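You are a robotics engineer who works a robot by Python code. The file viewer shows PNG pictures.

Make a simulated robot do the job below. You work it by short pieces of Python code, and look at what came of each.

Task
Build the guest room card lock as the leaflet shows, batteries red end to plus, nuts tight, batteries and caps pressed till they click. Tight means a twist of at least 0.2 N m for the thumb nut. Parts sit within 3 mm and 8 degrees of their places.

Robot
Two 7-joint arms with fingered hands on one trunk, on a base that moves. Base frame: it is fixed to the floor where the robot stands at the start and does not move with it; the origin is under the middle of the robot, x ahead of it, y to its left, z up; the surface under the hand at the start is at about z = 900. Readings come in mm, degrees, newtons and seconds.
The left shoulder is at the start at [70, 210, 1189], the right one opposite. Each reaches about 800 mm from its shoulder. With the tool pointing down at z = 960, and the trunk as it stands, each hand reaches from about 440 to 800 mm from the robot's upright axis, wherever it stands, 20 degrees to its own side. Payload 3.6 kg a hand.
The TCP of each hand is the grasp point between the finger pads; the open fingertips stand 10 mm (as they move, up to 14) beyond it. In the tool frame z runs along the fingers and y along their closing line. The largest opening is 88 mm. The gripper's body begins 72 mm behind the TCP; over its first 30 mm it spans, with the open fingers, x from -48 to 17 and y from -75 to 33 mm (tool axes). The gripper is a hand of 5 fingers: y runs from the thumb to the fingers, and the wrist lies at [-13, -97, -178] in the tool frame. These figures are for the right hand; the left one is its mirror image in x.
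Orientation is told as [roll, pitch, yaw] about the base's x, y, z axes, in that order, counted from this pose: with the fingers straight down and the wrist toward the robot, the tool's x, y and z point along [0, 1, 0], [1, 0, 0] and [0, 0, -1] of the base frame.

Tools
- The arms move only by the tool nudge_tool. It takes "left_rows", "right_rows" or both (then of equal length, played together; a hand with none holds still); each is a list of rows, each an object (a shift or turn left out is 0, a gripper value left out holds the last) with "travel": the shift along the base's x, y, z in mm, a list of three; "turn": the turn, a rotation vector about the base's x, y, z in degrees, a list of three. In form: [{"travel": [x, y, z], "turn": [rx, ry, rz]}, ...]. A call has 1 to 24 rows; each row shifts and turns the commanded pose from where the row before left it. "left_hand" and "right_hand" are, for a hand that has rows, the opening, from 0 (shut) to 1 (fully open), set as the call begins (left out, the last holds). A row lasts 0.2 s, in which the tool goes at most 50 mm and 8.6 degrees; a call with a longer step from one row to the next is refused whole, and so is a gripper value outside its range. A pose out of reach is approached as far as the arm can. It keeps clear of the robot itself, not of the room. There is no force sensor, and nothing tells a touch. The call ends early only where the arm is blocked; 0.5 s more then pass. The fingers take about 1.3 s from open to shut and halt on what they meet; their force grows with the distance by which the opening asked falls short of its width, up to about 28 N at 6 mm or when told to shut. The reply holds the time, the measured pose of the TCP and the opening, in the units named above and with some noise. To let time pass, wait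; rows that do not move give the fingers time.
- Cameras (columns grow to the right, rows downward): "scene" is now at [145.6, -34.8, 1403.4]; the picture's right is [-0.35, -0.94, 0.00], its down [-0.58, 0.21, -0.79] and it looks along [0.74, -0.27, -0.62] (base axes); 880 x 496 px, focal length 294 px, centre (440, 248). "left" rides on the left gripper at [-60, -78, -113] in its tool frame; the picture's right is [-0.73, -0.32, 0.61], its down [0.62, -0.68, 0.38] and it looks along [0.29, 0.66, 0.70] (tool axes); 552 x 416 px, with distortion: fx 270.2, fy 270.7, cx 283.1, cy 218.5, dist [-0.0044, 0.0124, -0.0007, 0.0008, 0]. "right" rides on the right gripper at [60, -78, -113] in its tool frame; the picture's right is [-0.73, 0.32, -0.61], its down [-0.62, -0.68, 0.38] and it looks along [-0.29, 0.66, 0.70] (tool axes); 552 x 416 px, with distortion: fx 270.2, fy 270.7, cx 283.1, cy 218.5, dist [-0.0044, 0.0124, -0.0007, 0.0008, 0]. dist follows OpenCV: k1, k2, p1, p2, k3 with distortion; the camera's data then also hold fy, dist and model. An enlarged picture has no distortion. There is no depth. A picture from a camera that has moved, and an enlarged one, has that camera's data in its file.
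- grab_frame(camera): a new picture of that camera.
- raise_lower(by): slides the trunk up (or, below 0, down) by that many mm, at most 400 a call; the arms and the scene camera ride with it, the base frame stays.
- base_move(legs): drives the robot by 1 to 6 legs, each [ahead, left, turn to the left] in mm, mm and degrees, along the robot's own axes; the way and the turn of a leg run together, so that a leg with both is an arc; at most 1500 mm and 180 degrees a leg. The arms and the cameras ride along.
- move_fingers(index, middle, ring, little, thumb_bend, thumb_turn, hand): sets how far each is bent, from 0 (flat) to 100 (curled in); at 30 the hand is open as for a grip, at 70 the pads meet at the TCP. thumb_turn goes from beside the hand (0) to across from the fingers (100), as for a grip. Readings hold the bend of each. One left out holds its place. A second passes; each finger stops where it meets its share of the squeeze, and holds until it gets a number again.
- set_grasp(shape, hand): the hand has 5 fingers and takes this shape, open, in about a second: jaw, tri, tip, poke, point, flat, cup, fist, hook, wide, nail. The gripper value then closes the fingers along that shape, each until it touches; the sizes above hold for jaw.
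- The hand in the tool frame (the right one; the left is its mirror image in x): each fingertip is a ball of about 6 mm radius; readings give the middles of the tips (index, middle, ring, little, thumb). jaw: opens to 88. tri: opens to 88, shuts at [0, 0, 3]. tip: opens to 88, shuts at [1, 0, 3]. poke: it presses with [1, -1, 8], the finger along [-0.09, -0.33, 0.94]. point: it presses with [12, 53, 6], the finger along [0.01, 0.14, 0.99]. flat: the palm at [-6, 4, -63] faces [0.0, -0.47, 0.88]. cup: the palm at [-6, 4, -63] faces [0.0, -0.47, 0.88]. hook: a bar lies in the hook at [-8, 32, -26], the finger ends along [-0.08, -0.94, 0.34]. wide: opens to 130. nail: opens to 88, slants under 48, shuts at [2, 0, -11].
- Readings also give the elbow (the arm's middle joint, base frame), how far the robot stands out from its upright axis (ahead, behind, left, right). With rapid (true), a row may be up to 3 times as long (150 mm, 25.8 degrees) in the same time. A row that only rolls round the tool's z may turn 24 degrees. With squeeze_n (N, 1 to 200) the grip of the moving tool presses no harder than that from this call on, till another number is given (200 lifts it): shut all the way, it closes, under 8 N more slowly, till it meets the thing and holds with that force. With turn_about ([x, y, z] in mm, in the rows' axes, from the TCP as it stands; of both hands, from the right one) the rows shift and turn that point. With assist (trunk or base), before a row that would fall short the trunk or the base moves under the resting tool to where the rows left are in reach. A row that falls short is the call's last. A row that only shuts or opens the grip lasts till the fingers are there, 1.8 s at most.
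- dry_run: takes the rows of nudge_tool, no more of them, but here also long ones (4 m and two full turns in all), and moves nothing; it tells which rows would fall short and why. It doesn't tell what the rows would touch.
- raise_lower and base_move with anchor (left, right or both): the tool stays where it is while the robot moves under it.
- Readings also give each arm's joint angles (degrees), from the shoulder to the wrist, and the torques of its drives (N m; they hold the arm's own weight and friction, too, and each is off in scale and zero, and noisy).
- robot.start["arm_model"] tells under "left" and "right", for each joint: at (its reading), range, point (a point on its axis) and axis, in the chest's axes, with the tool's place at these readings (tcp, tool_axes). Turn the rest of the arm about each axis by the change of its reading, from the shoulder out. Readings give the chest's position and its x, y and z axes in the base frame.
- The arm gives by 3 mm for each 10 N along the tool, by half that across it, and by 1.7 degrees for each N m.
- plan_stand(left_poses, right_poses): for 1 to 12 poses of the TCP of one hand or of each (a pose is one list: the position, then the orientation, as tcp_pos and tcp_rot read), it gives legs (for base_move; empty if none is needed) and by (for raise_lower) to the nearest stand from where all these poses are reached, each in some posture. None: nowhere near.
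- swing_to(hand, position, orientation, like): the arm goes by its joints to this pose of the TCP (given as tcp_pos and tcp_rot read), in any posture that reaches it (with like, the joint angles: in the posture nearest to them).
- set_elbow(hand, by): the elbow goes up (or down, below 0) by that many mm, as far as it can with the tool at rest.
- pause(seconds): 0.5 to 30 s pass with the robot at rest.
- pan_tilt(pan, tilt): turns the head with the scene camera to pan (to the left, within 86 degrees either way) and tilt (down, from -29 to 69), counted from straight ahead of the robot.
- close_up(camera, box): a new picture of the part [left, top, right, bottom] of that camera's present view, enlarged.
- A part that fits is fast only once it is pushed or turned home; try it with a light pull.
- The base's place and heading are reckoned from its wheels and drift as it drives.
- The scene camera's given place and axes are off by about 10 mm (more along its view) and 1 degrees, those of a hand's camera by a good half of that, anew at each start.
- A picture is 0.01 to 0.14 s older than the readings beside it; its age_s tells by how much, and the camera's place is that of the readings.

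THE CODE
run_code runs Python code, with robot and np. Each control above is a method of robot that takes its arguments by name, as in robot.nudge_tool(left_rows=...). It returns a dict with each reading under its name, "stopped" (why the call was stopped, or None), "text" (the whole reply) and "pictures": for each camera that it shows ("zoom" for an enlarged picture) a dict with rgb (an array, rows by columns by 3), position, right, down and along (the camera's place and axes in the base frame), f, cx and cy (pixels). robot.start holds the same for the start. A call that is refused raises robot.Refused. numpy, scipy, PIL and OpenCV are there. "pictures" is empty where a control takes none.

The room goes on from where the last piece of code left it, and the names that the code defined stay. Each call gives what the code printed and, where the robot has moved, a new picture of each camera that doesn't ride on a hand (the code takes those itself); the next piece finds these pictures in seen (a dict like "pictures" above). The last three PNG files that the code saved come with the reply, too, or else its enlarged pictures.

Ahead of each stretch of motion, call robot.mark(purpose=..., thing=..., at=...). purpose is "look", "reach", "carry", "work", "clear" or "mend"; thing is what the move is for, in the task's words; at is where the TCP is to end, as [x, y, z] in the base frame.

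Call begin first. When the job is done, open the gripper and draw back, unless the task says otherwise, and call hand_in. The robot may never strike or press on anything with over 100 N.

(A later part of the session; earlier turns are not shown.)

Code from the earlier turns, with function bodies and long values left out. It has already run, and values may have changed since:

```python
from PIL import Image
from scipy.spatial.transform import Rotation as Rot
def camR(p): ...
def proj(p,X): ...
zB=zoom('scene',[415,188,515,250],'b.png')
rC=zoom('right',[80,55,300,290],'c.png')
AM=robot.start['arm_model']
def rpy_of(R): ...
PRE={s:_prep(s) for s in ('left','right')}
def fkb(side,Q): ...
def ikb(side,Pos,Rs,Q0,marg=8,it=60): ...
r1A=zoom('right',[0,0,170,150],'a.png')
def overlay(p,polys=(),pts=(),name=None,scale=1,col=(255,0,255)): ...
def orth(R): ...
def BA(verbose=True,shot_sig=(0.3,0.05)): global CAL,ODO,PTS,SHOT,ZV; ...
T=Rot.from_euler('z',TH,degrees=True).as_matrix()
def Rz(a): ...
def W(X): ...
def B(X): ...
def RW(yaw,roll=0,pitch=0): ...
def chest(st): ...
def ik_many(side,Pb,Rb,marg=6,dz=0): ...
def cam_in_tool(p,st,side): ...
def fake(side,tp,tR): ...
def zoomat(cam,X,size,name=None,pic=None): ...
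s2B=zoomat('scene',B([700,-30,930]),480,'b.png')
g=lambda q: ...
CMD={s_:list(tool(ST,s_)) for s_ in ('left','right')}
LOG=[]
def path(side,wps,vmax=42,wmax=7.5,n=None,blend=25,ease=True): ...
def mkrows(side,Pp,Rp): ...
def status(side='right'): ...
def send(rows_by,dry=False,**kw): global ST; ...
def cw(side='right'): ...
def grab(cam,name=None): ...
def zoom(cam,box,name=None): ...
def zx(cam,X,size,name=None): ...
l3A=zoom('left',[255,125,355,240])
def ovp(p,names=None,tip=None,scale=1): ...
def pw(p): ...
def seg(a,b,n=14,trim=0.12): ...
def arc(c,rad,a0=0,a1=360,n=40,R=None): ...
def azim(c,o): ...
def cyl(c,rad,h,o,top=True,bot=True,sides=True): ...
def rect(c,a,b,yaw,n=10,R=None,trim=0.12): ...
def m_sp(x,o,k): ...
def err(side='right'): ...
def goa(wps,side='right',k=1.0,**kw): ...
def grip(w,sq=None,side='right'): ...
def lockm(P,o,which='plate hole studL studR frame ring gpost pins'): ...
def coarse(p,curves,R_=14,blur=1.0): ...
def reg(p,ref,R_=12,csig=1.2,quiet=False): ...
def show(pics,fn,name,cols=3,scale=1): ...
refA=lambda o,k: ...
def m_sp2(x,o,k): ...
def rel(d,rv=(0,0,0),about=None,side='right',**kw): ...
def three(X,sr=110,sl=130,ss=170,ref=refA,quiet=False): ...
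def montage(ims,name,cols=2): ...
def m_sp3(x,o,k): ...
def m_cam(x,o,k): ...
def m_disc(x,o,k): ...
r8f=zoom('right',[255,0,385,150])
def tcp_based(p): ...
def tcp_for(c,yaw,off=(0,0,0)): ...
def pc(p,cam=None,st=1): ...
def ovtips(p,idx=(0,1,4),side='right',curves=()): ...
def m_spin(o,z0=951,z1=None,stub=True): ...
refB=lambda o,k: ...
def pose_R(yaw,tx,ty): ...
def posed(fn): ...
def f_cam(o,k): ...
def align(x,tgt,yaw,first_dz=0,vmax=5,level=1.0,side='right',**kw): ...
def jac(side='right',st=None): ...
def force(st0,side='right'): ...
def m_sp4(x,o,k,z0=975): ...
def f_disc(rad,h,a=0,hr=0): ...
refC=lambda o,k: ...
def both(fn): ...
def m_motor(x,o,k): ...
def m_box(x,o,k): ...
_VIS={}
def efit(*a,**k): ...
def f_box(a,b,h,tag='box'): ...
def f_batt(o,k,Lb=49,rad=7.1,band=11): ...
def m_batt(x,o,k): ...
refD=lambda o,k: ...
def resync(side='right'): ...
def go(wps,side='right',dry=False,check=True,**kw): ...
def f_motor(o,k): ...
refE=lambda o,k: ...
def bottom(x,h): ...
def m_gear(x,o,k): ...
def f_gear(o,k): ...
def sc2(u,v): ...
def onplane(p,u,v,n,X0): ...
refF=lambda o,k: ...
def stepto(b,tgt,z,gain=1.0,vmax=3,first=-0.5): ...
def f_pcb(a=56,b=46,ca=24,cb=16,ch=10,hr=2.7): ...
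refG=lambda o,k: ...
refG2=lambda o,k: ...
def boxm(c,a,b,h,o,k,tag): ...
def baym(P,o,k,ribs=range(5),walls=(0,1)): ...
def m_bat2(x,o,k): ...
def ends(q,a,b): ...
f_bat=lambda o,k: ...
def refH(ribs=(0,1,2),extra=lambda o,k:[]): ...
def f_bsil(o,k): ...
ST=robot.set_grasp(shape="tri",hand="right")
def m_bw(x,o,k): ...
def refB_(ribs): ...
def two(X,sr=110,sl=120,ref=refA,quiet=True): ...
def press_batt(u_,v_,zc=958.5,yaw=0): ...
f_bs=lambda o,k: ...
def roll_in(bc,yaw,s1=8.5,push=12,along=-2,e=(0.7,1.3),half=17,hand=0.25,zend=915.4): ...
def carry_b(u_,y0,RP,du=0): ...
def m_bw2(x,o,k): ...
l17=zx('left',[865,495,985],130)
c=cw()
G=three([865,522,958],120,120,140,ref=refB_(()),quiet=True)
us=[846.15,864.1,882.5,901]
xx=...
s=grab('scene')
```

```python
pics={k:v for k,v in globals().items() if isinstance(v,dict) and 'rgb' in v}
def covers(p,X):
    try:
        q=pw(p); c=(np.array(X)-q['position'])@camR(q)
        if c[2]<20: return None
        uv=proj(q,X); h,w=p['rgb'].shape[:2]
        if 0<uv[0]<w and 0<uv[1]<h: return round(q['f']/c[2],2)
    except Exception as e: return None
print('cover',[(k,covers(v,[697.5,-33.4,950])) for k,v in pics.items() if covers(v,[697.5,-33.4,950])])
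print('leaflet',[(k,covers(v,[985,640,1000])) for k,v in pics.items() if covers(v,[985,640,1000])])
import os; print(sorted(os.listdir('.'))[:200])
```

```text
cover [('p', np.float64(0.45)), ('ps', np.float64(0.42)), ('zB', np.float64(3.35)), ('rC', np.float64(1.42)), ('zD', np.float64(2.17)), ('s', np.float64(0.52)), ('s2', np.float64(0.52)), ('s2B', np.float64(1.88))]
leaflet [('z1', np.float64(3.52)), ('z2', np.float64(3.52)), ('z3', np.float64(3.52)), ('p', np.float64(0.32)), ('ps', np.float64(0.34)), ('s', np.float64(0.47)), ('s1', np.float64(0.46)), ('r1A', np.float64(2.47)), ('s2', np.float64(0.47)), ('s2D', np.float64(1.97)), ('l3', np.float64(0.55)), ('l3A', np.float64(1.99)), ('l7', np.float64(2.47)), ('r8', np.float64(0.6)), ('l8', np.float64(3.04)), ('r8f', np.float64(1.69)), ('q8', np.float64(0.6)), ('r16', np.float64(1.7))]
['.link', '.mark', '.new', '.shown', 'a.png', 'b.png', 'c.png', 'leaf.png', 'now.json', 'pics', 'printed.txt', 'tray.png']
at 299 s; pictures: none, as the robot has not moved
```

```python
def I(p): return Image.fromarray(np.asarray(p['rgb']).astype(np.uint8))
I(zB).resize((1320,744)).save('a.png'); I(s2B).resize((1320,744)).save('b.png'); I(rC).resize((1104,832)).save('c.png'); print(zB['rgb'].shape,s2B['rgb'].shape,rC['rgb'].shape)
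```

```text
(496, 880, 3) (496, 880, 3) (417, 552, 3)
at 299 s; pictures: a.png, b.png, c.png
```

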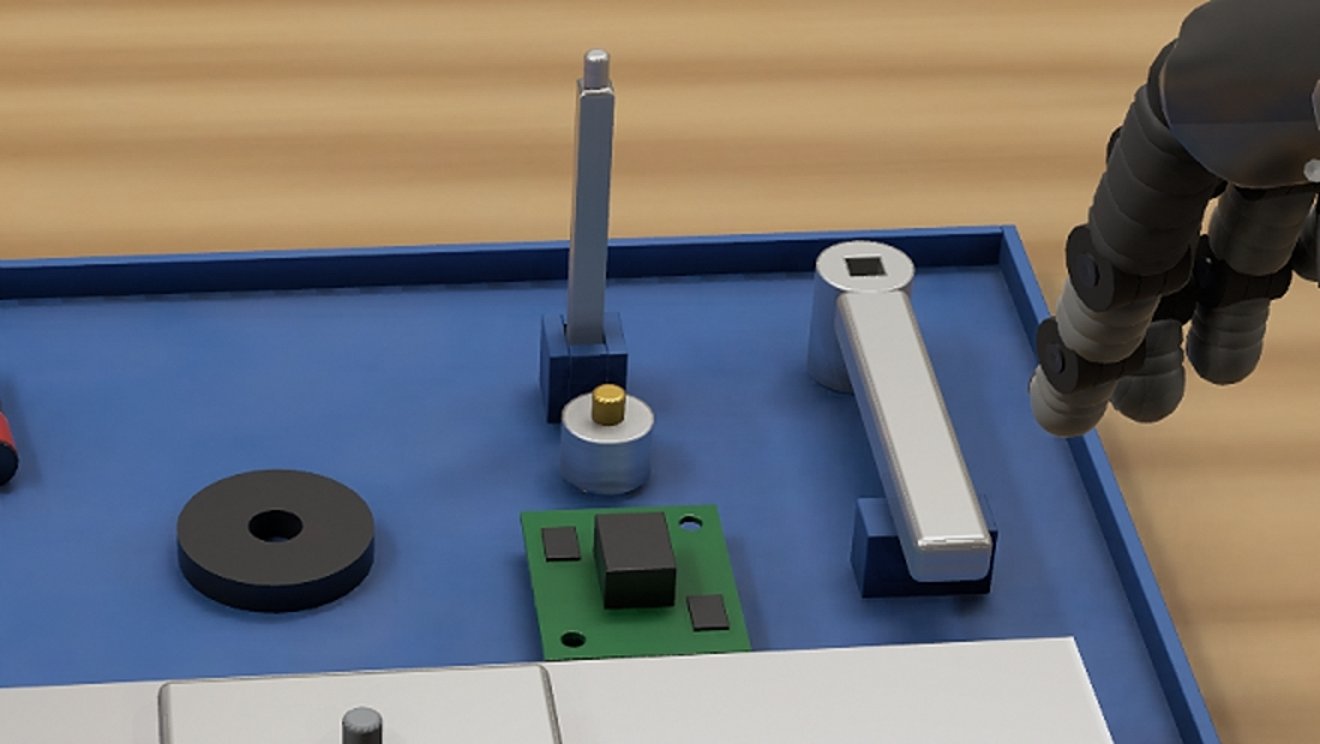

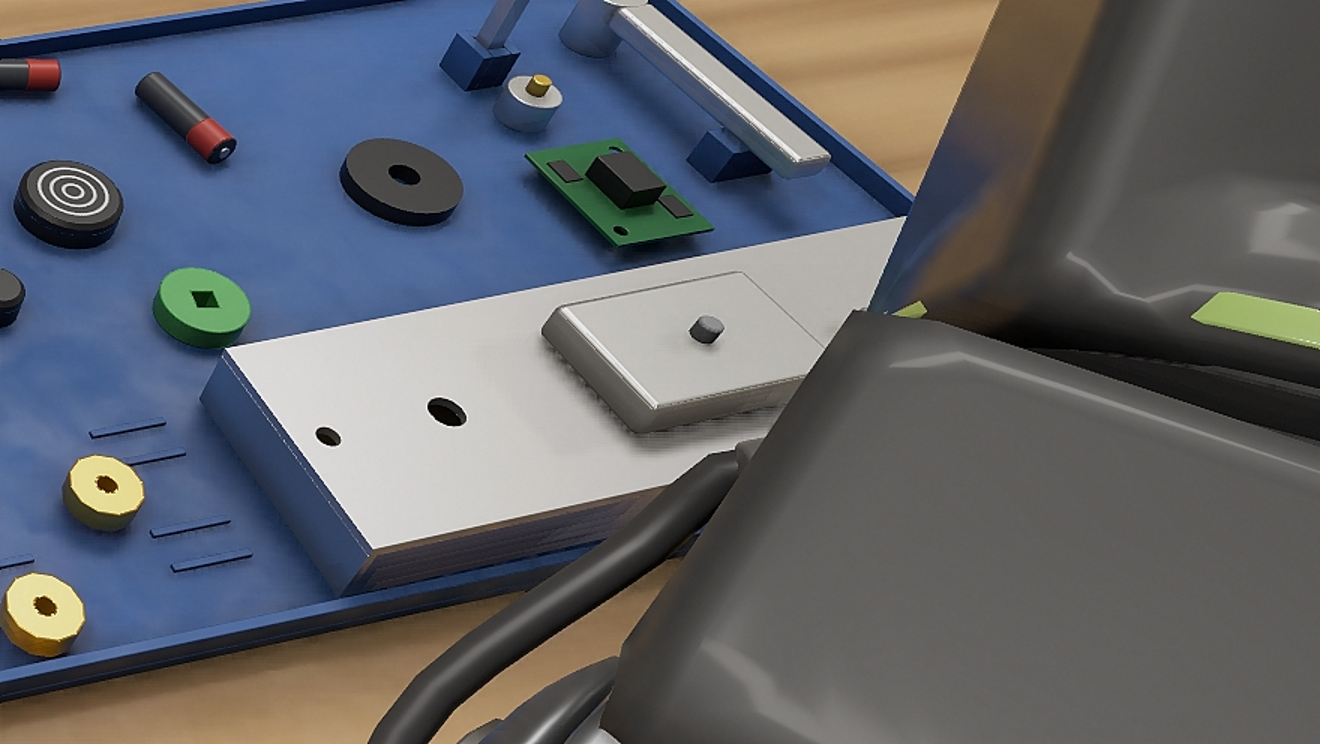

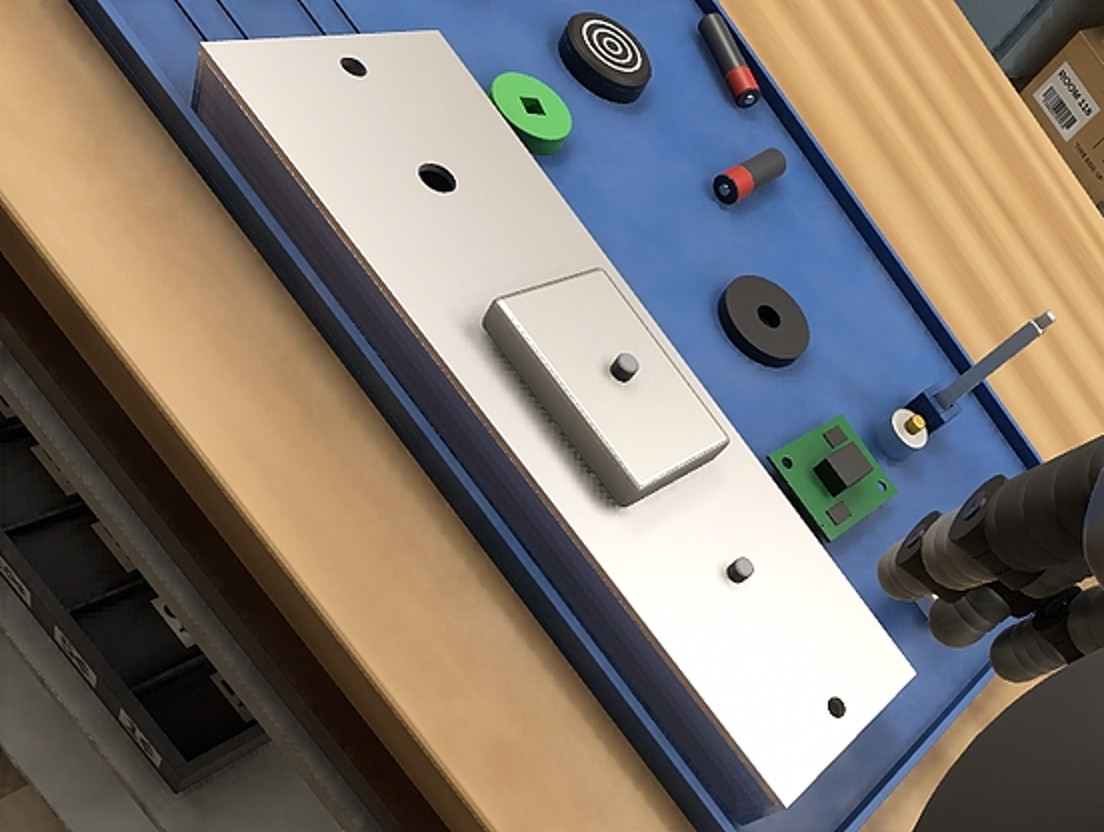

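```python
I(r1A).resize((1104,832)).save('a.png'); I(l3A).resize((1104,832)).save('b.png'); I(r8f).resize((1104,832)).save('c.png')
```

```text
at 299 s; pictures: a.png, b.png, c.png
```

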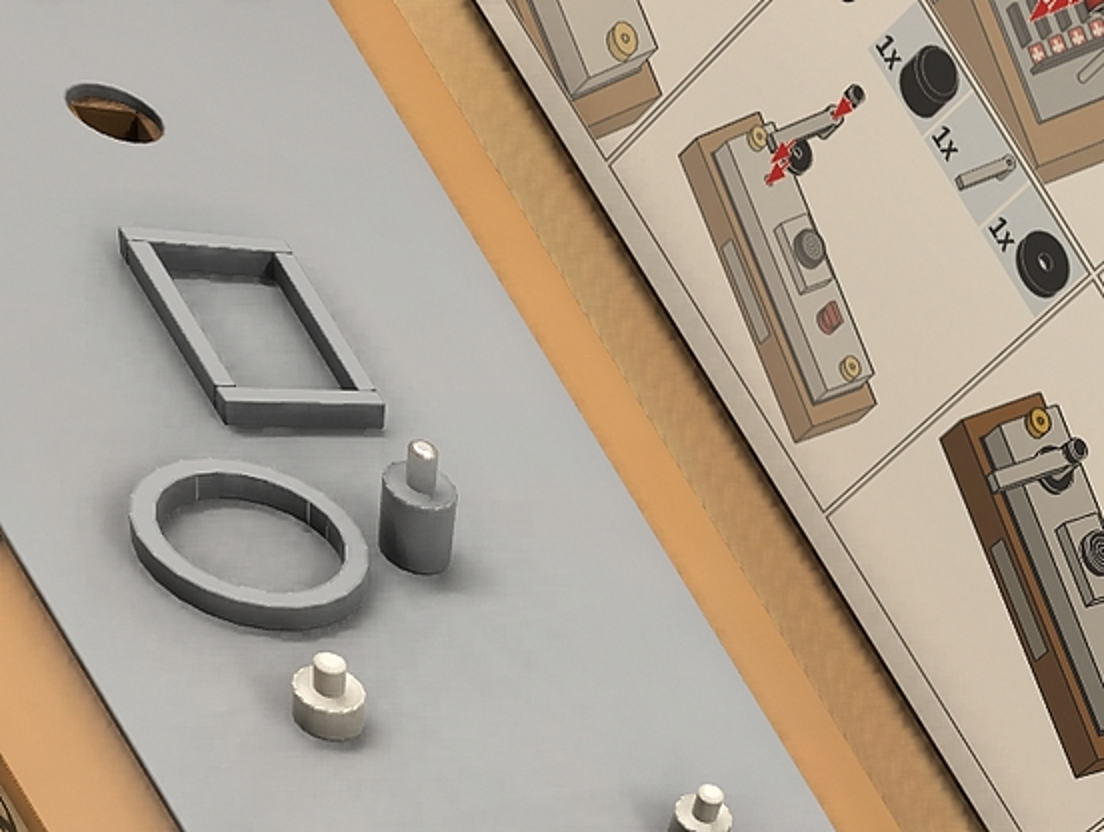

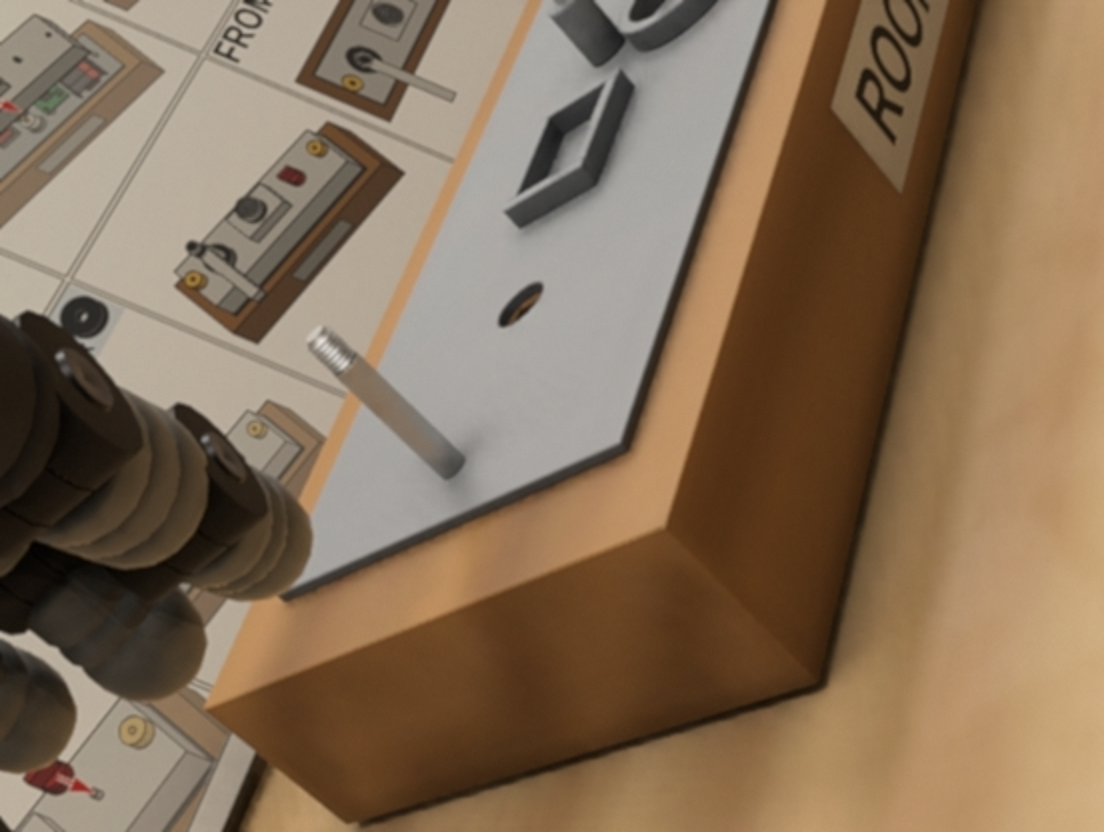

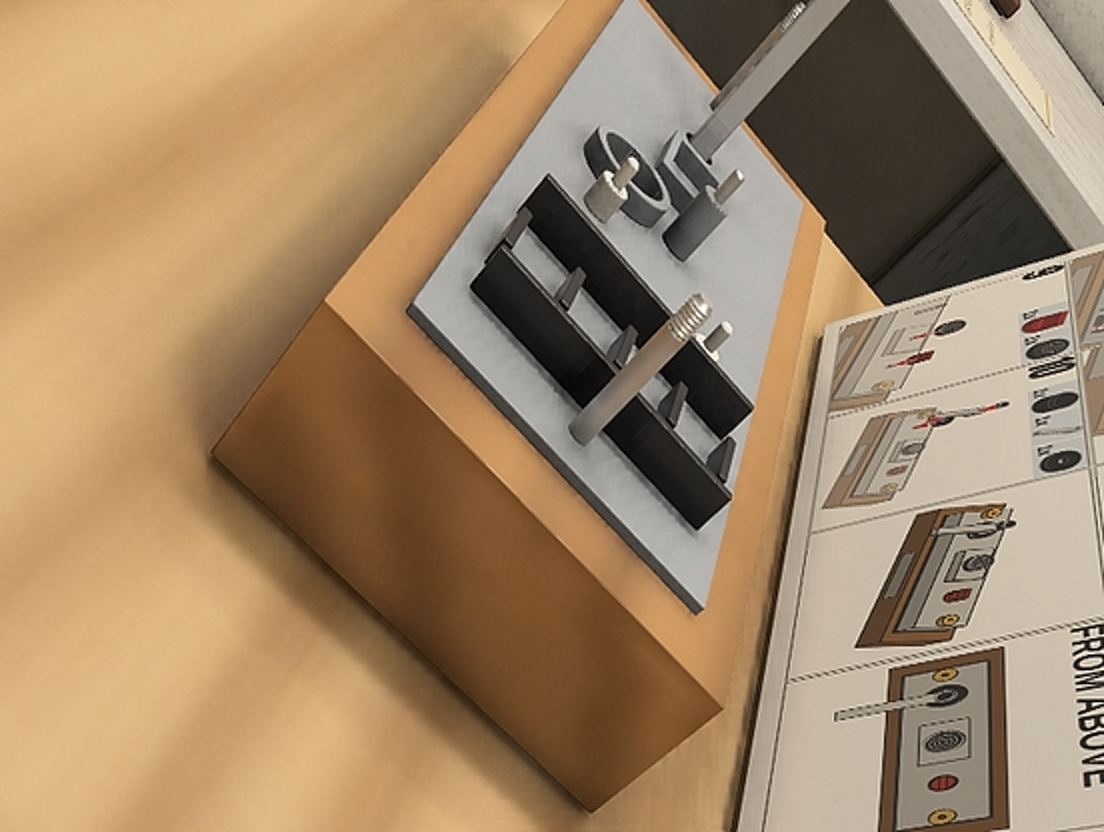

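```python
print(ST['right_fingertips']); print({k:AM['right'][k] for k in ('at','range')})
CV=dict(a=88,b=309,h=30,sv=142,sr=3.7,hv=95,hr=6.5,ba=56,bb=80,bh=14,pr=4,ph=8,kv=-80)
def f_cov(o,k,C=None,which='top wall holes block pegs'):
    C=C or CV; w=which.split(); out=[]; c=np.zeros(3)
    if 'top' in w: out+=rect(c,C['a'],C['b'],0,n=30,trim=.03)
    if 'wall' in w:
        P=[np.array([sx*C['a']/2,sy*C['b']/2,0]) for sx,sy in ((1,1),(-1,1),(-1,-1),(1,-1))]
        vis=_VIS.setdefault(('cov',k),[o[1]>C['b']/2,o[0]<-C['a']/2,o[1]<-C['b']/2,o[0]>C['a']/2])
        for i in range(4):
            if vis[i]: out.append(seg(P[i]-[0,0,C['h']],P[(i+1)%4]-[0,0,C['h']],24,.03))
            if vis[i] or vis[i-1]: out.append(seg(P[i],P[i]-[0,0,C['h']],8))
    if 'holes' in w: out+=[arc([0,C['sv'],0],C['sr'],n=24),arc([0,-C['sv'],0],C['sr'],n=24),arc([0,C['hv'],0],C['hr'],n=30)]
    if 'block' in w: out+=rect([0,0,C['bh']-.7],C['ba']-1.4,C['bb']-1.4,0)
    if 'pegs' in w: out+=cyl([0,0,C['bh']+C['ph']],C['pr'],C['ph'],o)+cyl([0,C['kv'],C['ph']],C['pr'],C['ph'],o)
    return out
keys=list(CV)
def m_covfit(x,o,k):
    C=dict(zip(keys,x[6:])); return posed(lambda o,k:f_cov(o,k,C))(x[:6],o,k)
x=efit([rC,s2B],m_covfit,[697.5,-33.4,936.8,0,0,0]+[CV[k] for k in keys],[2,2,1,1,0,0]+[2,2,1,0,1,1,1,3,4,2,1,1,5],rng=(5,3,2,1.5),name='a.png',scale=1.6,cols=1,csig=0.6)
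print(dict(zip(keys,x[6:].round(2))))
def drylong(poses,side='right'):
    rows=[]; p0,R0_=CMD[side]
    for w_ in poses:
        p1=B(w_[:3]); R1=w_[3] if isinstance(w_[3],np.ndarray) else RW(w_[3])
        rows.append({'travel':(p1-p0).tolist(),'turn':np.degrees(Rot.from_matrix(R1@R0_.T).as_rotvec()).tolist()}); p0,R0_=p1,R1
    return robot.dry_run(**{side+'_rows':rows})['text']
print(drylong([(800,300,1030,0),(697.5,-33,1010,0),(697.5,-33,947,0),(697.5,-33,1000,0),(873.6,300,1070,0),(873.6,620,1070,0),(873.6,620,988,0)]))
```

```text
[[7.0, 7.2, 4.6], [-8.6, 7.1, 3.0], [-20.6, -6.2, -46.5], [-30.9, -6.1, -53.0], [0.4, -8.1, 2.7]]
{'at': [-14.79, 119.7, 15.52, 120.71, 86.04, -46.79, 49.85], 'range': [[-66.0, 170.0], [-23.0, 147.0], [-147.0, 147.0], [2.0, 144.0], [-164.0, 164.0], [-81.0, 81.0], [-172.0, 172.0]]}
fit [697.27 -34.69 935.42  -0.04   0.     0.    88.14 309.64  29.57 142.     4.1   94.77   6.27  49.76  79.24  16.35   3.91   6.56 -80.07] sd [0.68 0.96 0.93 0.04 0.   0.   0.19 0.42 0.22 0.   0.12 0.22 0.12 0.26 0.5  0.14 0.07 0.17 0.24] res 0.24 n 550 [[2.3, -3.8, 0.6], [-0.1, 0.1, -0.1]]
{'a': np.float64(88.14), 'b': np.float64(309.64), 'h': np.float64(29.57), 'sv': np.float64(142.0), 'sr': np.float64(4.1), 'hv': np.float64(94.77), 'hr': np.float64(6.27), 'ba': np.float64(49.76), 'bb': np.float64(79.24), 'bh': np.float64(16.35), 'pr': np.float64(3.91), 'ph': np.float64(6.56), 'kv': np.float64(-80.07)}
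right hand would fall short: row 6, 7 (row 6: joint 1, 2, 6 at its end (1 is at the shoulder); short by 31.0 mm and 0.0 degrees; another posture of the arm reaches the last pose; with assist the robot looks for a place from which the rows are in reach)
right fingertips at the last pose, as now bent (base frame): [[1026.0, 341.0, 985.0], [1022.0, 326.0, 986.0], [1006.0, 318.0, 1036.0], [1003.0, 308.0, 1042.0], [1010.0, 338.0, 986.0]]
at 299 s; pictures: scene, a.png
```

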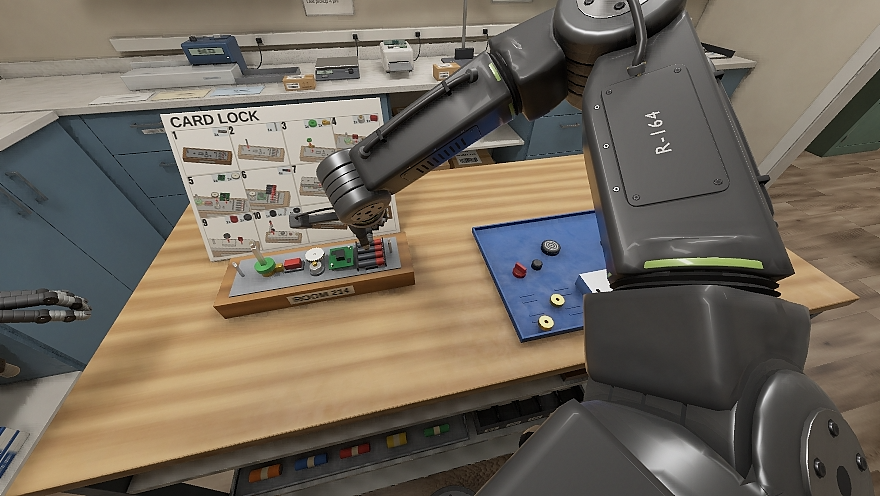

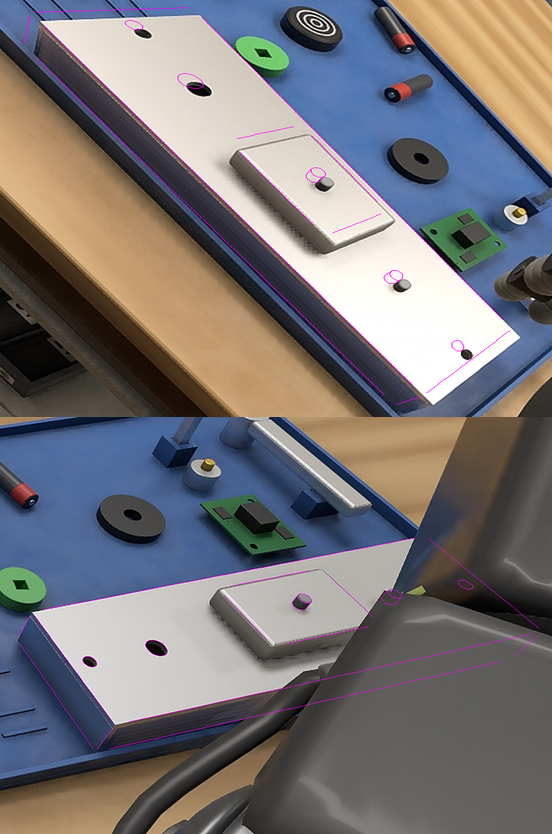

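```python
last=None
for s_,p_,R_,r_ in LOG:
    if s_!='right': continue
    if last is None or np.linalg.norm(p_-last)>60:
        print(r_['clock'],W(p_).round(0),np.round(rpy_of(T.T@R_),0),r_['right_joint angles'],np.round(chest(r_)[0][2],0)); last=p_
print(AM['right'])
```

```text
13.2 [ 883. -102. 1045.] [0. 0. 0.] [52.0, 106.4, -64.4, 57.1, 121.7, -52.9, -29.9] 1189.0
26.1 [ 873.  716. 1042.] [-0.  0. -0.] [112.8, 7.4, -119.0, 76.6, 80.4, -71.5, 95.2] 1189.0
37.1 [886. 186. 965.] [-0.  0. 85.] [107.6, 88.5, -117.0, 77.6, 129.4, -72.0, -81.1] 1190.0
46.2 [ 874.  716. 1046.] [-0.  0.  2.] [112.9, 8.0, -118.5, 76.7, 80.0, -70.7, 92.9] 1189.0
51.3 [874. 715. 964.] [-1. -2.  3.] [106.0, 5.9, -123.9, 77.8, 71.2, -66.0, 101.4] 1189.0
55.0 [ 876.  715. 1045.] [-1. -2.  3.] [111.6, 8.8, -116.3, 77.9, 75.5, -72.9, 93.5] 1188.0
59.7 [778.  99. 958.] [-0.  0. 78.] [90.7, 113.1, -99.6, 92.9, 126.3, -73.2, -82.9] 1187.0
67.6 [ 872.  717. 1040.] [-0.  0. -1.] [110.4, 7.7, -116.0, 75.9, 77.5, -73.9, 95.4] 1190.0
71.9 [874. 717. 972.] [ 0.  0. -0.] [104.2, 6.7, -119.7, 75.7, 72.2, -69.3, 100.1] 1190.0
74.6 [ 874.  717. 1045.] [ 0.  0. -0.] [111.0, 8.0, -116.0, 75.8, 78.1, -73.8, 94.3] 1190.0
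78.8 [841. 222. 950.] [ 0. -0. 57.] [118.0, 105.4, -122.6, 107.0, 102.2, -55.5, -36.1] 1189.0
85.8 [874. 664. 976.] [ 0. -0.  0.] [107.3, 16.4, -121.0, 88.1, 69.1, -68.9, 102.6] 1190.0
94.5 [ 853. -104.  955.] [ -0.  -0. -75.] [137.1, 66.8, -146.3, 123.5, 61.3, -81.3, 109.5] 1192.0
108.0 [853. 624. 976.] [-0. -0. 70.] [97.9, 41.1, -106.4, 96.3, 87.4, -41.9, 11.9] 1188.0
117.1 [920. 231. 945.] [-0. -0. 88.] [83.8, 78.6, -95.0, 70.3, 129.8, -70.7, -82.4] 1193.0
145.5 [878. 624. 973.] [-0. -0. 52.] [97.1, 39.6, -106.2, 96.1, 71.9, -46.2, 38.4] 1190.0
155.7 [ 795. -104.  962.] [-0. -0. -1.] [111.6, 123.1, -102.3, 76.9, 91.6, -58.7, -23.8] 1191.0
170.7 [873. 577. 978.] [-0. -0.  0.] [110.0, 32.9, -121.6, 104.7, 62.5, -70.5, 103.7] 1191.0
181.2 [879.  47. 948.] [  0.   0. -80.] [2.8, 101.1, -24.9, 95.3, 63.9, -79.8, 114.9] 1188.0
191.6 [901. 519. 973.] [-0.  0.  1.] [-58.9, 144.8, 41.2, 106.0, 65.2, -56.8, 102.9] 1189.0
222.9 [917. 114. 948.] [ -0.   0. -14.] [-26.8, 68.4, 34.5, 100.4, 50.1, -69.2, 38.8] 1190.0
236.1 [882. 518. 975.] [ -0. -12.   0.] [-60.2, 144.3, 41.4, 117.2, 46.3, -68.0, 120.1] 1190.0
251.0 [833. 246. 945.] [ 0. -0. 90.] [-31.6, 82.5, 26.8, 96.5, 117.5, -70.4, -69.4] 1189.0
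262.9 [866. 518. 975.] [ -0. -12.   2.] [-61.1, 142.4, 43.6, 120.5, 44.9, -70.7, 119.7] 1190.0
278.1 [717. 252. 945.] [  0.  -0. 106.] [-56.3, 67.2, 53.9, 119.0, 112.2, -80.7, -73.8] 1192.0
289.0 [847. 520. 975.] [  0. -12.   0.] [-58.5, 146.1, 40.7, 123.8, 46.4, -71.9, 125.7] 1191.0
{'at': [-14.79, 119.7, 15.52, 120.71, 86.04, -46.79, 49.85], 'range': [[-66.0, 170.0], [-23.0, 147.0], [-147.0, 147.0], [2.0, 144.0], [-164.0, 164.0], [-81.0, 81.0], [-172.0, 172.0]], 'point': [[67.1, -141.9, 0.4], [67.1, -209.8, 0.4], [78.6, -289.7, 44.5], [134.3, -472.4, 147.0], [225.6, -440.2, 134.4], [381.7, -329.8, 82.7], [415.0, -329.8, 38.9]], 'axis': [[0.0, -1.0, 0.0004], [-0.9675, 0.0001, 0.2529], [0.1253, -0.8685, 0.4796], [-0.0472, 0.4777, 0.8773], [0.7881, 0.5575, -0.2611], [0.609, -0.6444, 0.4624], [0.6048, 0.0002, -0.7964]], 'slides': [False, False, False, False, False, False, False], 'tcp': [479.2, -317.2, -94.8], 'tool_axes': [[-0.0005, 1.0, -0.0002], [1.0, 0.0005, 0.0037], [0.0037, -0.0002, -1.0]]}
at 299 s; pictures: none, as the robot has not moved
```

```python
pre=[(800,300,1030,0),(697.5,-33,1010,0),(697.5,-33,947,0),(697.5,-33,1000,0)]
post=[(873.6,620,1070,0),(873.6,620,988,0)]
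for mid in ([],[(700,300,1070,0)],[(720,200,1010,0),(780,450,1070,0)],[(850,100,1070,0)],[(800,250,1070,30)],[(800,250,1070,-20)],[(900,200,1010,0),(900,380,1070,0)],[(780,250,1010,45),(850,500,1070,30)],[(780,150,1120,0),(850,500,1120,0)]):
    print(mid,drylong(pre+mid+post).split('\n')[0][:170])
def manifold(side,pose,n=300,marg=3,seed=0):
    cp,cR=chest(ST); rg=PRE[side][5]; rs=np.random.RandomState(seed)
    R_=pose[3] if isinstance(pose[3],np.ndarray) else RW(pose[3])
    Q0=rs.uniform(rg[:,0],rg[:,1],(n,7)); e,Q=ikb(side,np.tile((B(pose[:3])-cp)@cR,(n,1)),np.tile(cR.T@R_,(n,1,1)),Q0,marg,80)
    Q=Q[e<0.5]; p,R,A,P=fkb(side,Q); el=W(P[:,3]@cR.T+cp); return Q,el
Q,el=manifold('right',(697.5,-33,1000,0))
o=np.argsort(el[:,2])
for i in o[::max(1,len(o)//30)]: print(Q[i].round(0),el[i].round(0))
```

```text
[] right hand would fall short: row 5, 6 (row 5: joint 1, 2, 6 at its end (1 is at the shoulder); short by 31.0 mm and 0.0 degrees; another posture of the arm reaches the la
[(700, 300, 1070, 0)] right hand would fall short: row 5, 6, 7 (row 5: joint 4 at its end (1 is at the shoulder); short by 147.0 mm and 0.0 degrees; another posture of the arm reaches the last
[(720, 200, 1010, 0), (780, 450, 1070, 0)] right hand would fall short: row 5, 6, 7, 8 (row 5: joint 4 at its end (1 is at the shoulder); short by 30.0 mm and 0.0 degrees; another posture of the arm reaches the la
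[(850, 100, 1070, 0)] right hand would fall short: row 6, 7 (row 6: joint 1, 2, 6 at its end (1 is at the shoulder); short by 30.0 mm and 0.0 degrees; another posture of the arm reaches the la
[(800, 250, 1070, 30)] right hand would fall short: row 6, 7 (row 6: joint 1, 2, 6 at its end (1 is at the shoulder); short by 27.0 mm and 2.0 degrees; another posture of the arm reaches the la
[(800, 250, 1070, -20)] right hand would fall short: row 6, 7 (row 6: joint 1, 2, 6 at its end (1 is at the shoulder); short by 36.0 mm and 2.0 degrees; another posture of the arm reaches the la
[(900, 200, 1010, 0), (900, 380, 1070, 0)] right hand would fall short: row 7, 8 (row 7: joint 1, 2, 6 at its end (1 is at the shoulder); short by 31.0 mm and 0.0 degrees; another posture of the arm reaches the la
[(780, 250, 1010, 45), (850, 500, 1070, 30)] every row is in reach
[(780, 150, 1120, 0), (850, 500, 1120, 0)] right hand would fall short: row 7, 8 (row 7: joint 2, 6 at its end (1 is at the shoulder); short by 34.0 mm and 0.0 degrees; another posture of the arm reaches the last 
[-58.  36.  88. 108.  79. -78. -14.] [ 347.   52. 1069.]
[122. 144. -92. 108.  79. -78. -14.] [ 347.   52. 1069.]
[-58.  36.  88. 108.  79. -78. -14.] [ 347.   52. 1069.]
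[-58.  36.  88. 108.  79. -78. -14.] [ 347.   52. 1070.]
[ 121.  144.  -92.  108. -100.   77.  166.] [ 345.   51. 1074.]
[-61.  36.  88. 108.  81. -75. -14.] [ 341.   49. 1081.]
[118. 144. -92. 108.  81. -75. -14.] [ 340.   49. 1083.]
[-63.  36.  88. 108.  82. -74. -14.] [ 339.   48. 1085.]
[-63.  36.  88. 108.  82. -74. -14.] [ 339.   48. 1086.]
[117. 144. -92. 108. -98.  74. 166.] [ 339.   48. 1087.]
[ 86. 143. -93. 108. -80.  48. 166.] [ 321.   36. 1208.]
[ 80. 143. -93. 108. -75.  43. 164.] [ 325.   37. 1231.]
[ 67. 142. -93. 108. -64.  33. 158.] [ 340.   41. 1277.]
[ -52.  141.  -89.  108.  -79.  -78. -130.] [ 688.  191. 1326.]
[ 128.   39.   91.  108.  -79.  -78. -130.] [ 688.  191. 1326.]
[128.  39.  91. 108. 101.  78.  50.] [ 688.  191. 1326.]
[128.  39.  91. 108. 101.  78.  50.] [ 688.  191. 1326.]
[128.  39.  91. 108. 101.  78.  50.] [ 688.  191. 1326.]
[ 129.   39.   91.  108.  -79.  -78. -130.] [ 688.  191. 1327.]
[ 130.   39.   91.  108.  -80.  -77. -130.] [ 685.  189. 1331.]
[133.  39.  91. 108.  98.  74.  50.] [ 677.  185. 1341.]
[ 44. 141. -92. 108. 158. -20. -54.] [ 389.   60. 1351.]
[ 40. 141. -92. 108. -11.  19. 117.] [ 400.   65. 1360.]
[ 31. 141. -92. 108.  16.  19.  94.] [ 427.   75. 1380.]
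[  30.  141.  -92.  108. -161.  -19.  -88.] [ 430.   77. 1382.]
[  28.  141.  -92.  108. -156.  -20.  -92.] [ 436.   79. 1385.]
[ 160.   40.   90.  108.  -96.  -53. -131.] [ 601.  151. 1395.]
[  16.  141.  -91.  108. -131.  -26. -112.] [ 475.   96. 1401.]
[167.  40.  90. 108.  79.  47.  50.] [ 576.  140. 1403.]
[167.  40.  90. 108.  79.  47.  50.] [ 576.  140. 1403.]
[ 167.   40.   90.  108. -101.  -47. -130.] [ 576.  140. 1403.]
[   8.  141.  -91.  108. -119.  -31. -121.] [ 505.  108. 1408.]
at 299 s; pictures: scene
```

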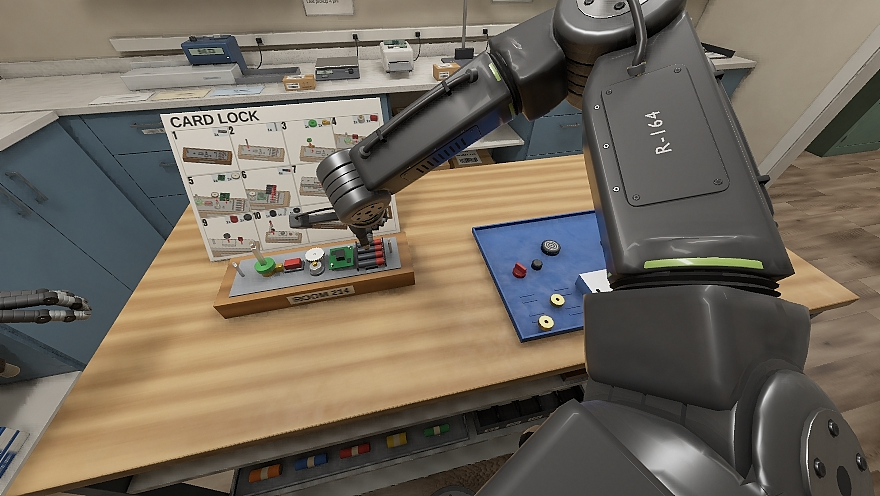

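```python
at=[(697.5,-33,1000,0),(697.5,-33,947,0),(697.5,-33,1000,0)]
back=[(830,300,1070,0),(873.6,620,1070,0),(873.6,620,988,0)]
for out in ([(780,250,1020,30)],[(780,250,1020,45)],[(900,250,1020,0)],[(900,200,1030,30)],[(850,250,1100,0)],[(800,100,1010,45)],[(850,100,1010,-30)],[(900,0,1010,0)]):
    print('out',out,drylong(out+at+back).split('\n')[0][:110])
for mid in ([(780,250,1010,20),(850,500,1070,10)],[(780,250,1010,30),(850,500,1070,20)],[(780,250,1010,0),(850,450,1070,20)],[(780,250,1030,45),(860,480,1070,30)],[(790,250,1060,45),(860,480,1070,30)],[(800,300,1060,30),(860,480,1070,30)],[(800,300,1060,40),(860,480,1070,20)],[(770,200,1040,40),(830,400,1070,40)],[(780,250,1010,60),(850,500,1070,30)]):
    print('back',mid,drylong([(800,300,1020,0)]+at+mid+post).split('\n')[0][:110])
```

```text
out [(780, 250, 1020, 30)] right hand would fall short: row 6, 7 (row 6: joint 1, 2, 6 at its end (1 is at the shoulder); short by 30.0 m
out [(780, 250, 1020, 45)] right hand would fall short: row 5, 6, 7 (row 5: joint 1, 6 at its end (1 is at the shoulder); short by 58.0 m
out [(900, 250, 1020, 0)] right hand would fall short: row 6, 7 (row 6: joint 1, 2, 6 at its end (1 is at the shoulder); short by 30.0 m
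out [(900, 200, 1030, 30)] right hand would fall short: row 6, 7 (row 6: joint 1, 2, 6 at its end (1 is at the shoulder); short by 30.0 m
out [(850, 250, 1100, 0)] right hand would fall short: row 6, 7 (row 6: joint 1, 2, 6 at its end (1 is at the shoulder); short by 30.0 m
out [(800, 100, 1010, 45)] right hand would fall short: row 5, 6, 7 (row 5: joint 1, 6 at its end (1 is at the shoulder); short by 58.0 m
out [(850, 100, 1010, -30)] right hand would fall short: row 6, 7 (row 6: joint 1, 2, 6 at its end (1 is at the shoulder); short by 30.0 m
out [(900, 0, 1010, 0)] right hand would fall short: row 6, 7 (row 6: joint 1, 2, 6 at its end (1 is at the shoulder); short by 30.0 m
back [(780, 250, 1010, 20), (850, 500, 1070, 10)] right hand would fall short: row 7, 8 (row 7: joint 1, 2, 6 at its end (1 is at the shoulder); short by 27.0 m
back [(780, 250, 1010, 30), (850, 500, 1070, 20)] right hand would fall short: row 7, 8 (row 7: joint 1, 2, 6 at its end (1 is at the shoulder); short by 24.0 m
back [(780, 250, 1010, 0), (850, 450, 1070, 20)] every row is in reach
back [(780, 250, 1030, 45), (860, 480, 1070, 30)] right hand would fall short: row 6, 7, 8 (row 6: joint 2, 7 at its end (1 is at the shoulder); short by 124.0 
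back [(790, 250, 1060, 45), (860, 480, 1070, 30)] right hand would fall short: row 7, 8 (row 7: joint 1, 2 at its end (1 is at the shoulder); short by 22.0 mm a
back [(800, 300, 1060, 30), (860, 480, 1070, 30)] right hand would fall short: row 7, 8 (row 7: joint 1, 2 at its end (1 is at the shoulder); short by 22.0 mm a
back [(800, 300, 1060, 40), (860, 480, 1070, 20)] right hand would fall short: row 7, 8 (row 7: joint 1, 2, 6 at its end (1 is at the shoulder); short by 25.0 m
back [(770, 200, 1040, 40), (830, 400, 1070, 40)] right hand would fall short: row 7, 8 (row 7: joint 1, 2, 6 at its end (1 is at the shoulder); short by 24.0 m
back [(780, 250, 1010, 60), (850, 500, 1070, 30)] right hand would fall short: row 6, 7, 8 (row 6: joint 2, 7 at its end (1 is at the shoulder); short by 110.0
at 299 s; pictures: scene
```

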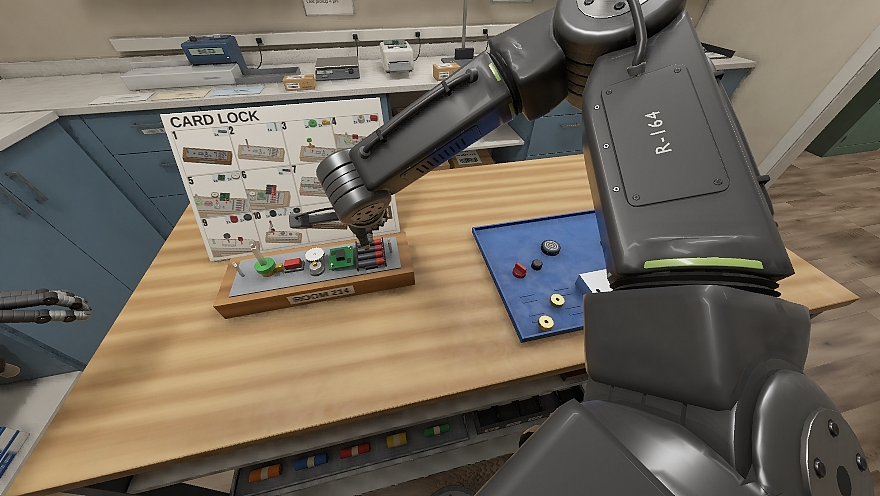

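```python
def near_ik(pose,q0,side='right',marg=3):
    cp,cR=chest(ST); R_=pose[3] if isinstance(pose[3],np.ndarray) else RW(pose[3])
    e,Q=ikb(side,((B(pose[:3])-cp)@cR)[None],(cR.T@R_)[None],np.array([q0],float),marg,100); return e[0],Q[0]
def jpath(q0,q1,side='right',n=9):
    cp,cR=chest(ST); Q=np.array(q0)+np.linspace(0,1,n)[:,None]*(np.array(q1)-np.array(q0)); p,R,A,P=fkb(side,Q)
    for i in range(n): print('  ',W(p[i]@cR.T+cp).round(0),np.round(rpy_of(T.T@cR@R[i]),0),'elbow',W(P[i,3]@cR.T+cp).round(0),'wrist',W(P[i,5]@cR.T+cp).round(0))
q0=ST['right_joint angles']
e,qc=near_ik((697.5,-33,1000,0),[100,143,-92,108,90,-60,-14]); print(e,qc.round(0))
e,qc2=near_ik((697.5,-33,947,0),qc); print(e,qc2.round(0))
print('direct'); jpath(q0,qc)
e,qm=near_ik((800,60,1030,0),[100,120,-100,100,90,-60,-14]); print(e,qm.round(0)); jpath(q0,qm)
e,qm=near_ik((850,220,1030,0),[100,90,-100,100,90,-60,14]); print(e,qm.round(0)); jpath(q0,qm)
```

```text
1.610299829298816e-13 [100. 143. -92. 108.  91. -60. -13.]
2.5694064707182575e-13 [ 103.  144. -102.  107.   87.  -53.  -15.]
direct
   [ 844.  519. 1013.] [ 0.  0. -0.] elbow [ 707.  253. 1334.] wrist [ 747.  505. 1191.]
   [ 897.  423. 1087.] [-13.  -9.  -0.] elbow [ 658.  225. 1391.] wrist [ 775.  451. 1246.]
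   [ 916.  312. 1168.] [-23. -14.  -3.] elbow [ 595.  190. 1426.] wrist [ 786.  378. 1309.]
   [ 895.  195. 1234.] [-29. -15.  -8.] elbow [ 524.  151. 1436.] wrist [ 771.  290. 1364.]
   [ 842.   85. 1263.] [-30. -14. -15.] elbow [ 453.  112. 1420.] wrist [ 734.  193. 1396.]
   [ 777.   -4. 1244.] [-26.  -9. -19.] elbow [ 391.   78. 1377.] wrist [ 683.   98. 1392.]
   [ 721.  -58. 1182.] [-19.  -4. -18.] elbow [ 345.   52. 1312.] wrist [ 634.   20. 1348.]
   [ 692.  -69. 1093.] [-10.   1. -12.] elbow [ 321.   39. 1233.] wrist [ 603.  -31. 1271.]
   [ 697.  -33. 1000.] [ 0.  0. -0.] elbow [ 322.   38. 1149.] wrist [ 601.  -46. 1178.]
1.0341995405992861e-13 [ 99. 125. -91. 114.  79. -62.  14.]
   [ 844.  519. 1013.] [ 0.  0. -0.] elbow [ 707.  253. 1334.] wrist [ 747.  505. 1191.]
   [ 898.  420. 1083.] [-10.  -9.  -3.] elbow [ 659.  215. 1384.] wrist [ 776.  444. 1244.]
   [ 916.  312. 1152.] [-16. -14.  -8.] elbow [ 601.  171. 1411.] wrist [ 786.  368. 1296.]
   [ 901.  206. 1198.] [-19. -16. -13.] elbow [ 540.  127. 1412.] wrist [ 775.  284. 1336.]
   [ 866.  115. 1209.] [-19. -14. -18.] elbow [ 483.   87. 1390.] wrist [ 750.  201. 1352.]
   [ 827.   50. 1186.] [-16. -10. -20.] elbow [ 439.   53. 1347.] wrist [ 722.  128. 1341.]
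   [ 799.   20. 1138.] [-11.  -5. -18.] elbow [ 412.   28. 1290.] wrist [ 700.   76. 1305.]
   [ 790.   25. 1080.] [ -6.  -1. -11.] elbow [ 404.   15. 1228.] wrist [ 693.   49. 1257.]
   [ 800.   60. 1030.] [-0.  0.  0.] elbow [ 415.   13. 1168.] wrist [ 703.   47. 1208.]
7.753915335495442e-14 [102. 104. -96. 124.  64. -70.  49.]
   [ 844.  519. 1013.] [ 0.  0. -0.] elbow [ 707.  253. 1334.] wrist [ 747.  505. 1191.]
   [ 897.  409. 1079.] [-7. -9. -7.] elbow [ 659.  202. 1377.] wrist [ 775.  432. 1238.]
   [ 911.  300. 1130.] [ -9. -15. -15.] elbow [ 603.  149. 1392.] wrist [ 781.  351. 1278.]
   [ 895.  208. 1151.] [ -9. -15. -22.] elbow [ 551.  100. 1380.] wrist [ 771.  275. 1297.]
   [ 869.  147. 1139.] [ -7. -12. -26.] elbow [ 510.   61. 1346.] wrist [ 754.  214. 1292.]
   [ 849.  124. 1105.] [ -5.  -8. -26.] elbow [ 488.   33. 1298.] wrist [ 742.  177. 1269.]
   [ 841.  136. 1068.] [ -2.  -3. -20.] elbow [ 486.   19. 1248.] wrist [ 739.  166. 1241.]
   [ 843.  173. 1040.] [  0.  -0. -11.] elbow [ 501.   17. 1206.] wrist [ 745.  179. 1218.]
   [ 850.  220. 1030.] [ 0.  0. -0.] elbow [ 528.   23. 1179.] wrist [ 753.  207. 1208.]
at 299 s; pictures: none, as the robot has not moved
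```

```python
robot.mark(purpose="reach",thing="the cover",at=B([697.5,-33.4,948]).tolist())
go([(810,280,1020,0),(715,20,1000,0),(697.5,-33.4,975,0)],hand=0.82,sq=22)
print(ST['right_fingertips'])
rc1=grab('right'); rc1z=zx('right',[697.5,10,940],230); sc1=zx('scene',[697.5,0,940],330)
X=[697.5,-33.4,936.5,0,0,0]; _VIS.clear()
CV.update(a=88,b=309.5,h=30,sr=4.0,hr=6.3,ba=54,bh=15,ph=7)
montage([ovtips(p_,curves=posed(f_cov)(X,pw(p_)['position'],k)) for k,p_ in enumerate((rc1,rc1z,sc1))],'a.png',2)
```

```text
right t 304.2 W [696.76 -32.1  976.5 ] rpy [ 0.2  0.  -0.3] err [-0.74  1.3   1.5 ] [ 0.2 -0.  -0.3] w 71.8 q [-59.1, 34.1, 84.9, 108.5, 78.8, -73.9, -15.1] stopped None
[[7.2, 41.8, 4.6], [-7.8, 41.3, 3.1], [-21.0, -6.3, -46.5], [-30.9, -6.1, -53.0], [0.0, -43.2, 2.0]]
at 304 s; pictures: scene, a.png
```

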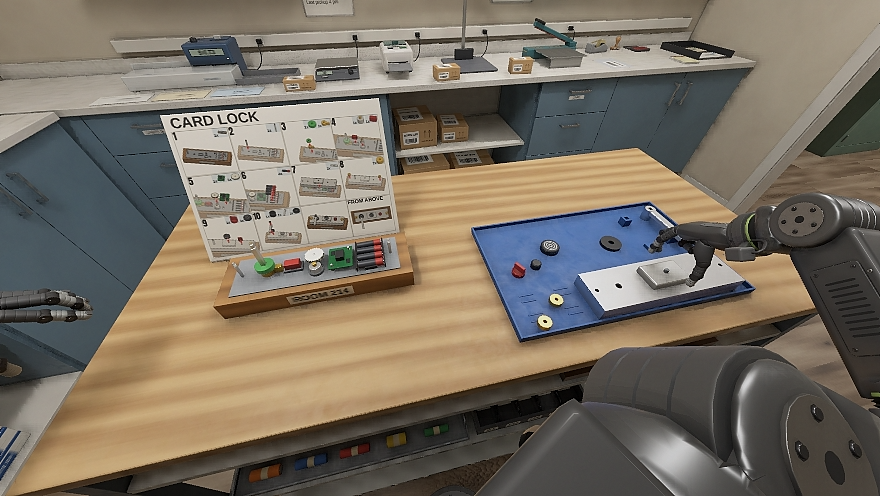

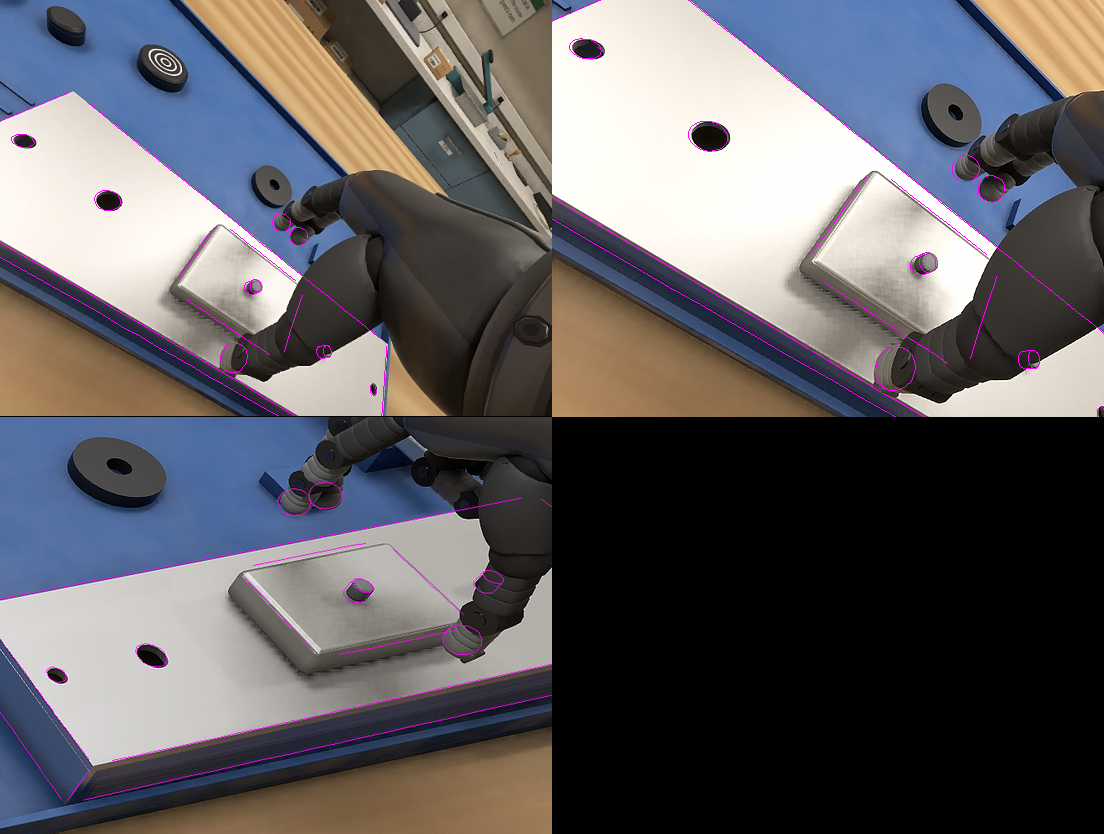

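```python
rA=tcp_based(zx('right',[697.5,85,937],110)); rB=tcp_based(zx('right',[697.5,-33,950],130)); rD=tcp_based(zx('right',[697.5,-170,937],110))
sA=zx('scene',[697.5,70,937],200); sB=zx('scene',[697.5,-33,945],200)
keys=list(CV)
x=efit([rA,rB,rD],m_covfit,[697.5,-33.4,936.5,0,0,0]+[CV[k] for k in keys],[2,2,1,1,0.3,0.3]+[2,2,1,0,1,1,1,3,4,2,1,1,5],rng=(7,4,2,1.5),name='a.png',cols=2)
print(dict(zip(keys,x[6:].round(2).tolist())))
x2=efit([sA,sB],m_covfit,[697.5,-33.4,936.5,0,0,0]+[CV[k] for k in keys],[2,2,1,1,0.,0.]+[2,0,1,0,1,1,1,3,4,2,1,1,5],rng=(7,4,2,1.5),name='b.png',cols=1)
print(dict(zip(keys,x2[6:].round(2).tolist())))
sN=zx('scene',[690,200,915],150); sK=zx('scene',[810,170,920],200); sL=zx('scene',[873.6,620,965],380); sLv=zx('scene',[850,-150,925],260)
rK=tcp_based(zx('right',[815,150,920],130)); rR=tcp_based(zx('right',[824.5,-23.6,912],80))
montage([I(p_) for p_ in (sN,sK,sL,sLv)],'c.png',2)
```

```text
fit [697.98 -34.   936.71   0.03   0.02   0.03  87.3  309.9   30.53 142.     4.14  94.99   6.3   49.26  79.15  16.13   3.96   6.18 -80.09] sd [0.03 0.05 0.06 0.02 0.03 0.13 0.15 0.14 1.18 0.   0.03 0.08 0.04 0.15 0.2  0.12 0.03 0.11 0.1 ] res 0.18 n 307 
{'a': 87.3, 'b': 309.9, 'h': 30.53, 'sv': 142.0, 'sr': 4.14, 'hv': 94.99, 'hr': 6.3, 'ba': 49.26, 'bb': 79.15, 'bh': 16.13, 'pr': 3.96, 'ph': 6.18, 'kv': -80.09}
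fit [696.84 -33.02 936.92   0.05   0.     0.    87.54 309.5   29.6  142.     4.15  94.95   6.31  49.54  80.16  16.03   3.96   6.39 -80.12] sd [0.14 0.23 0.27 0.02 0.   0.   0.08 0.   0.1  0.   0.06 0.07 0.04 0.12 0.19 0.08 0.03 0.07 0.14] res 0.24 n 463 
{'a': 87.54, 'b': 309.5, 'h': 29.6, 'sv': 142.0, 'sr': 4.15, 'hv': 94.95, 'hr': 6.31, 'ba': 49.54, 'bb': 80.16, 'bh': 16.03, 'pr': 3.96, 'ph': 6.39, 'kv': -80.12}
at 304 s; pictures: a.png, b.png, c.png
```

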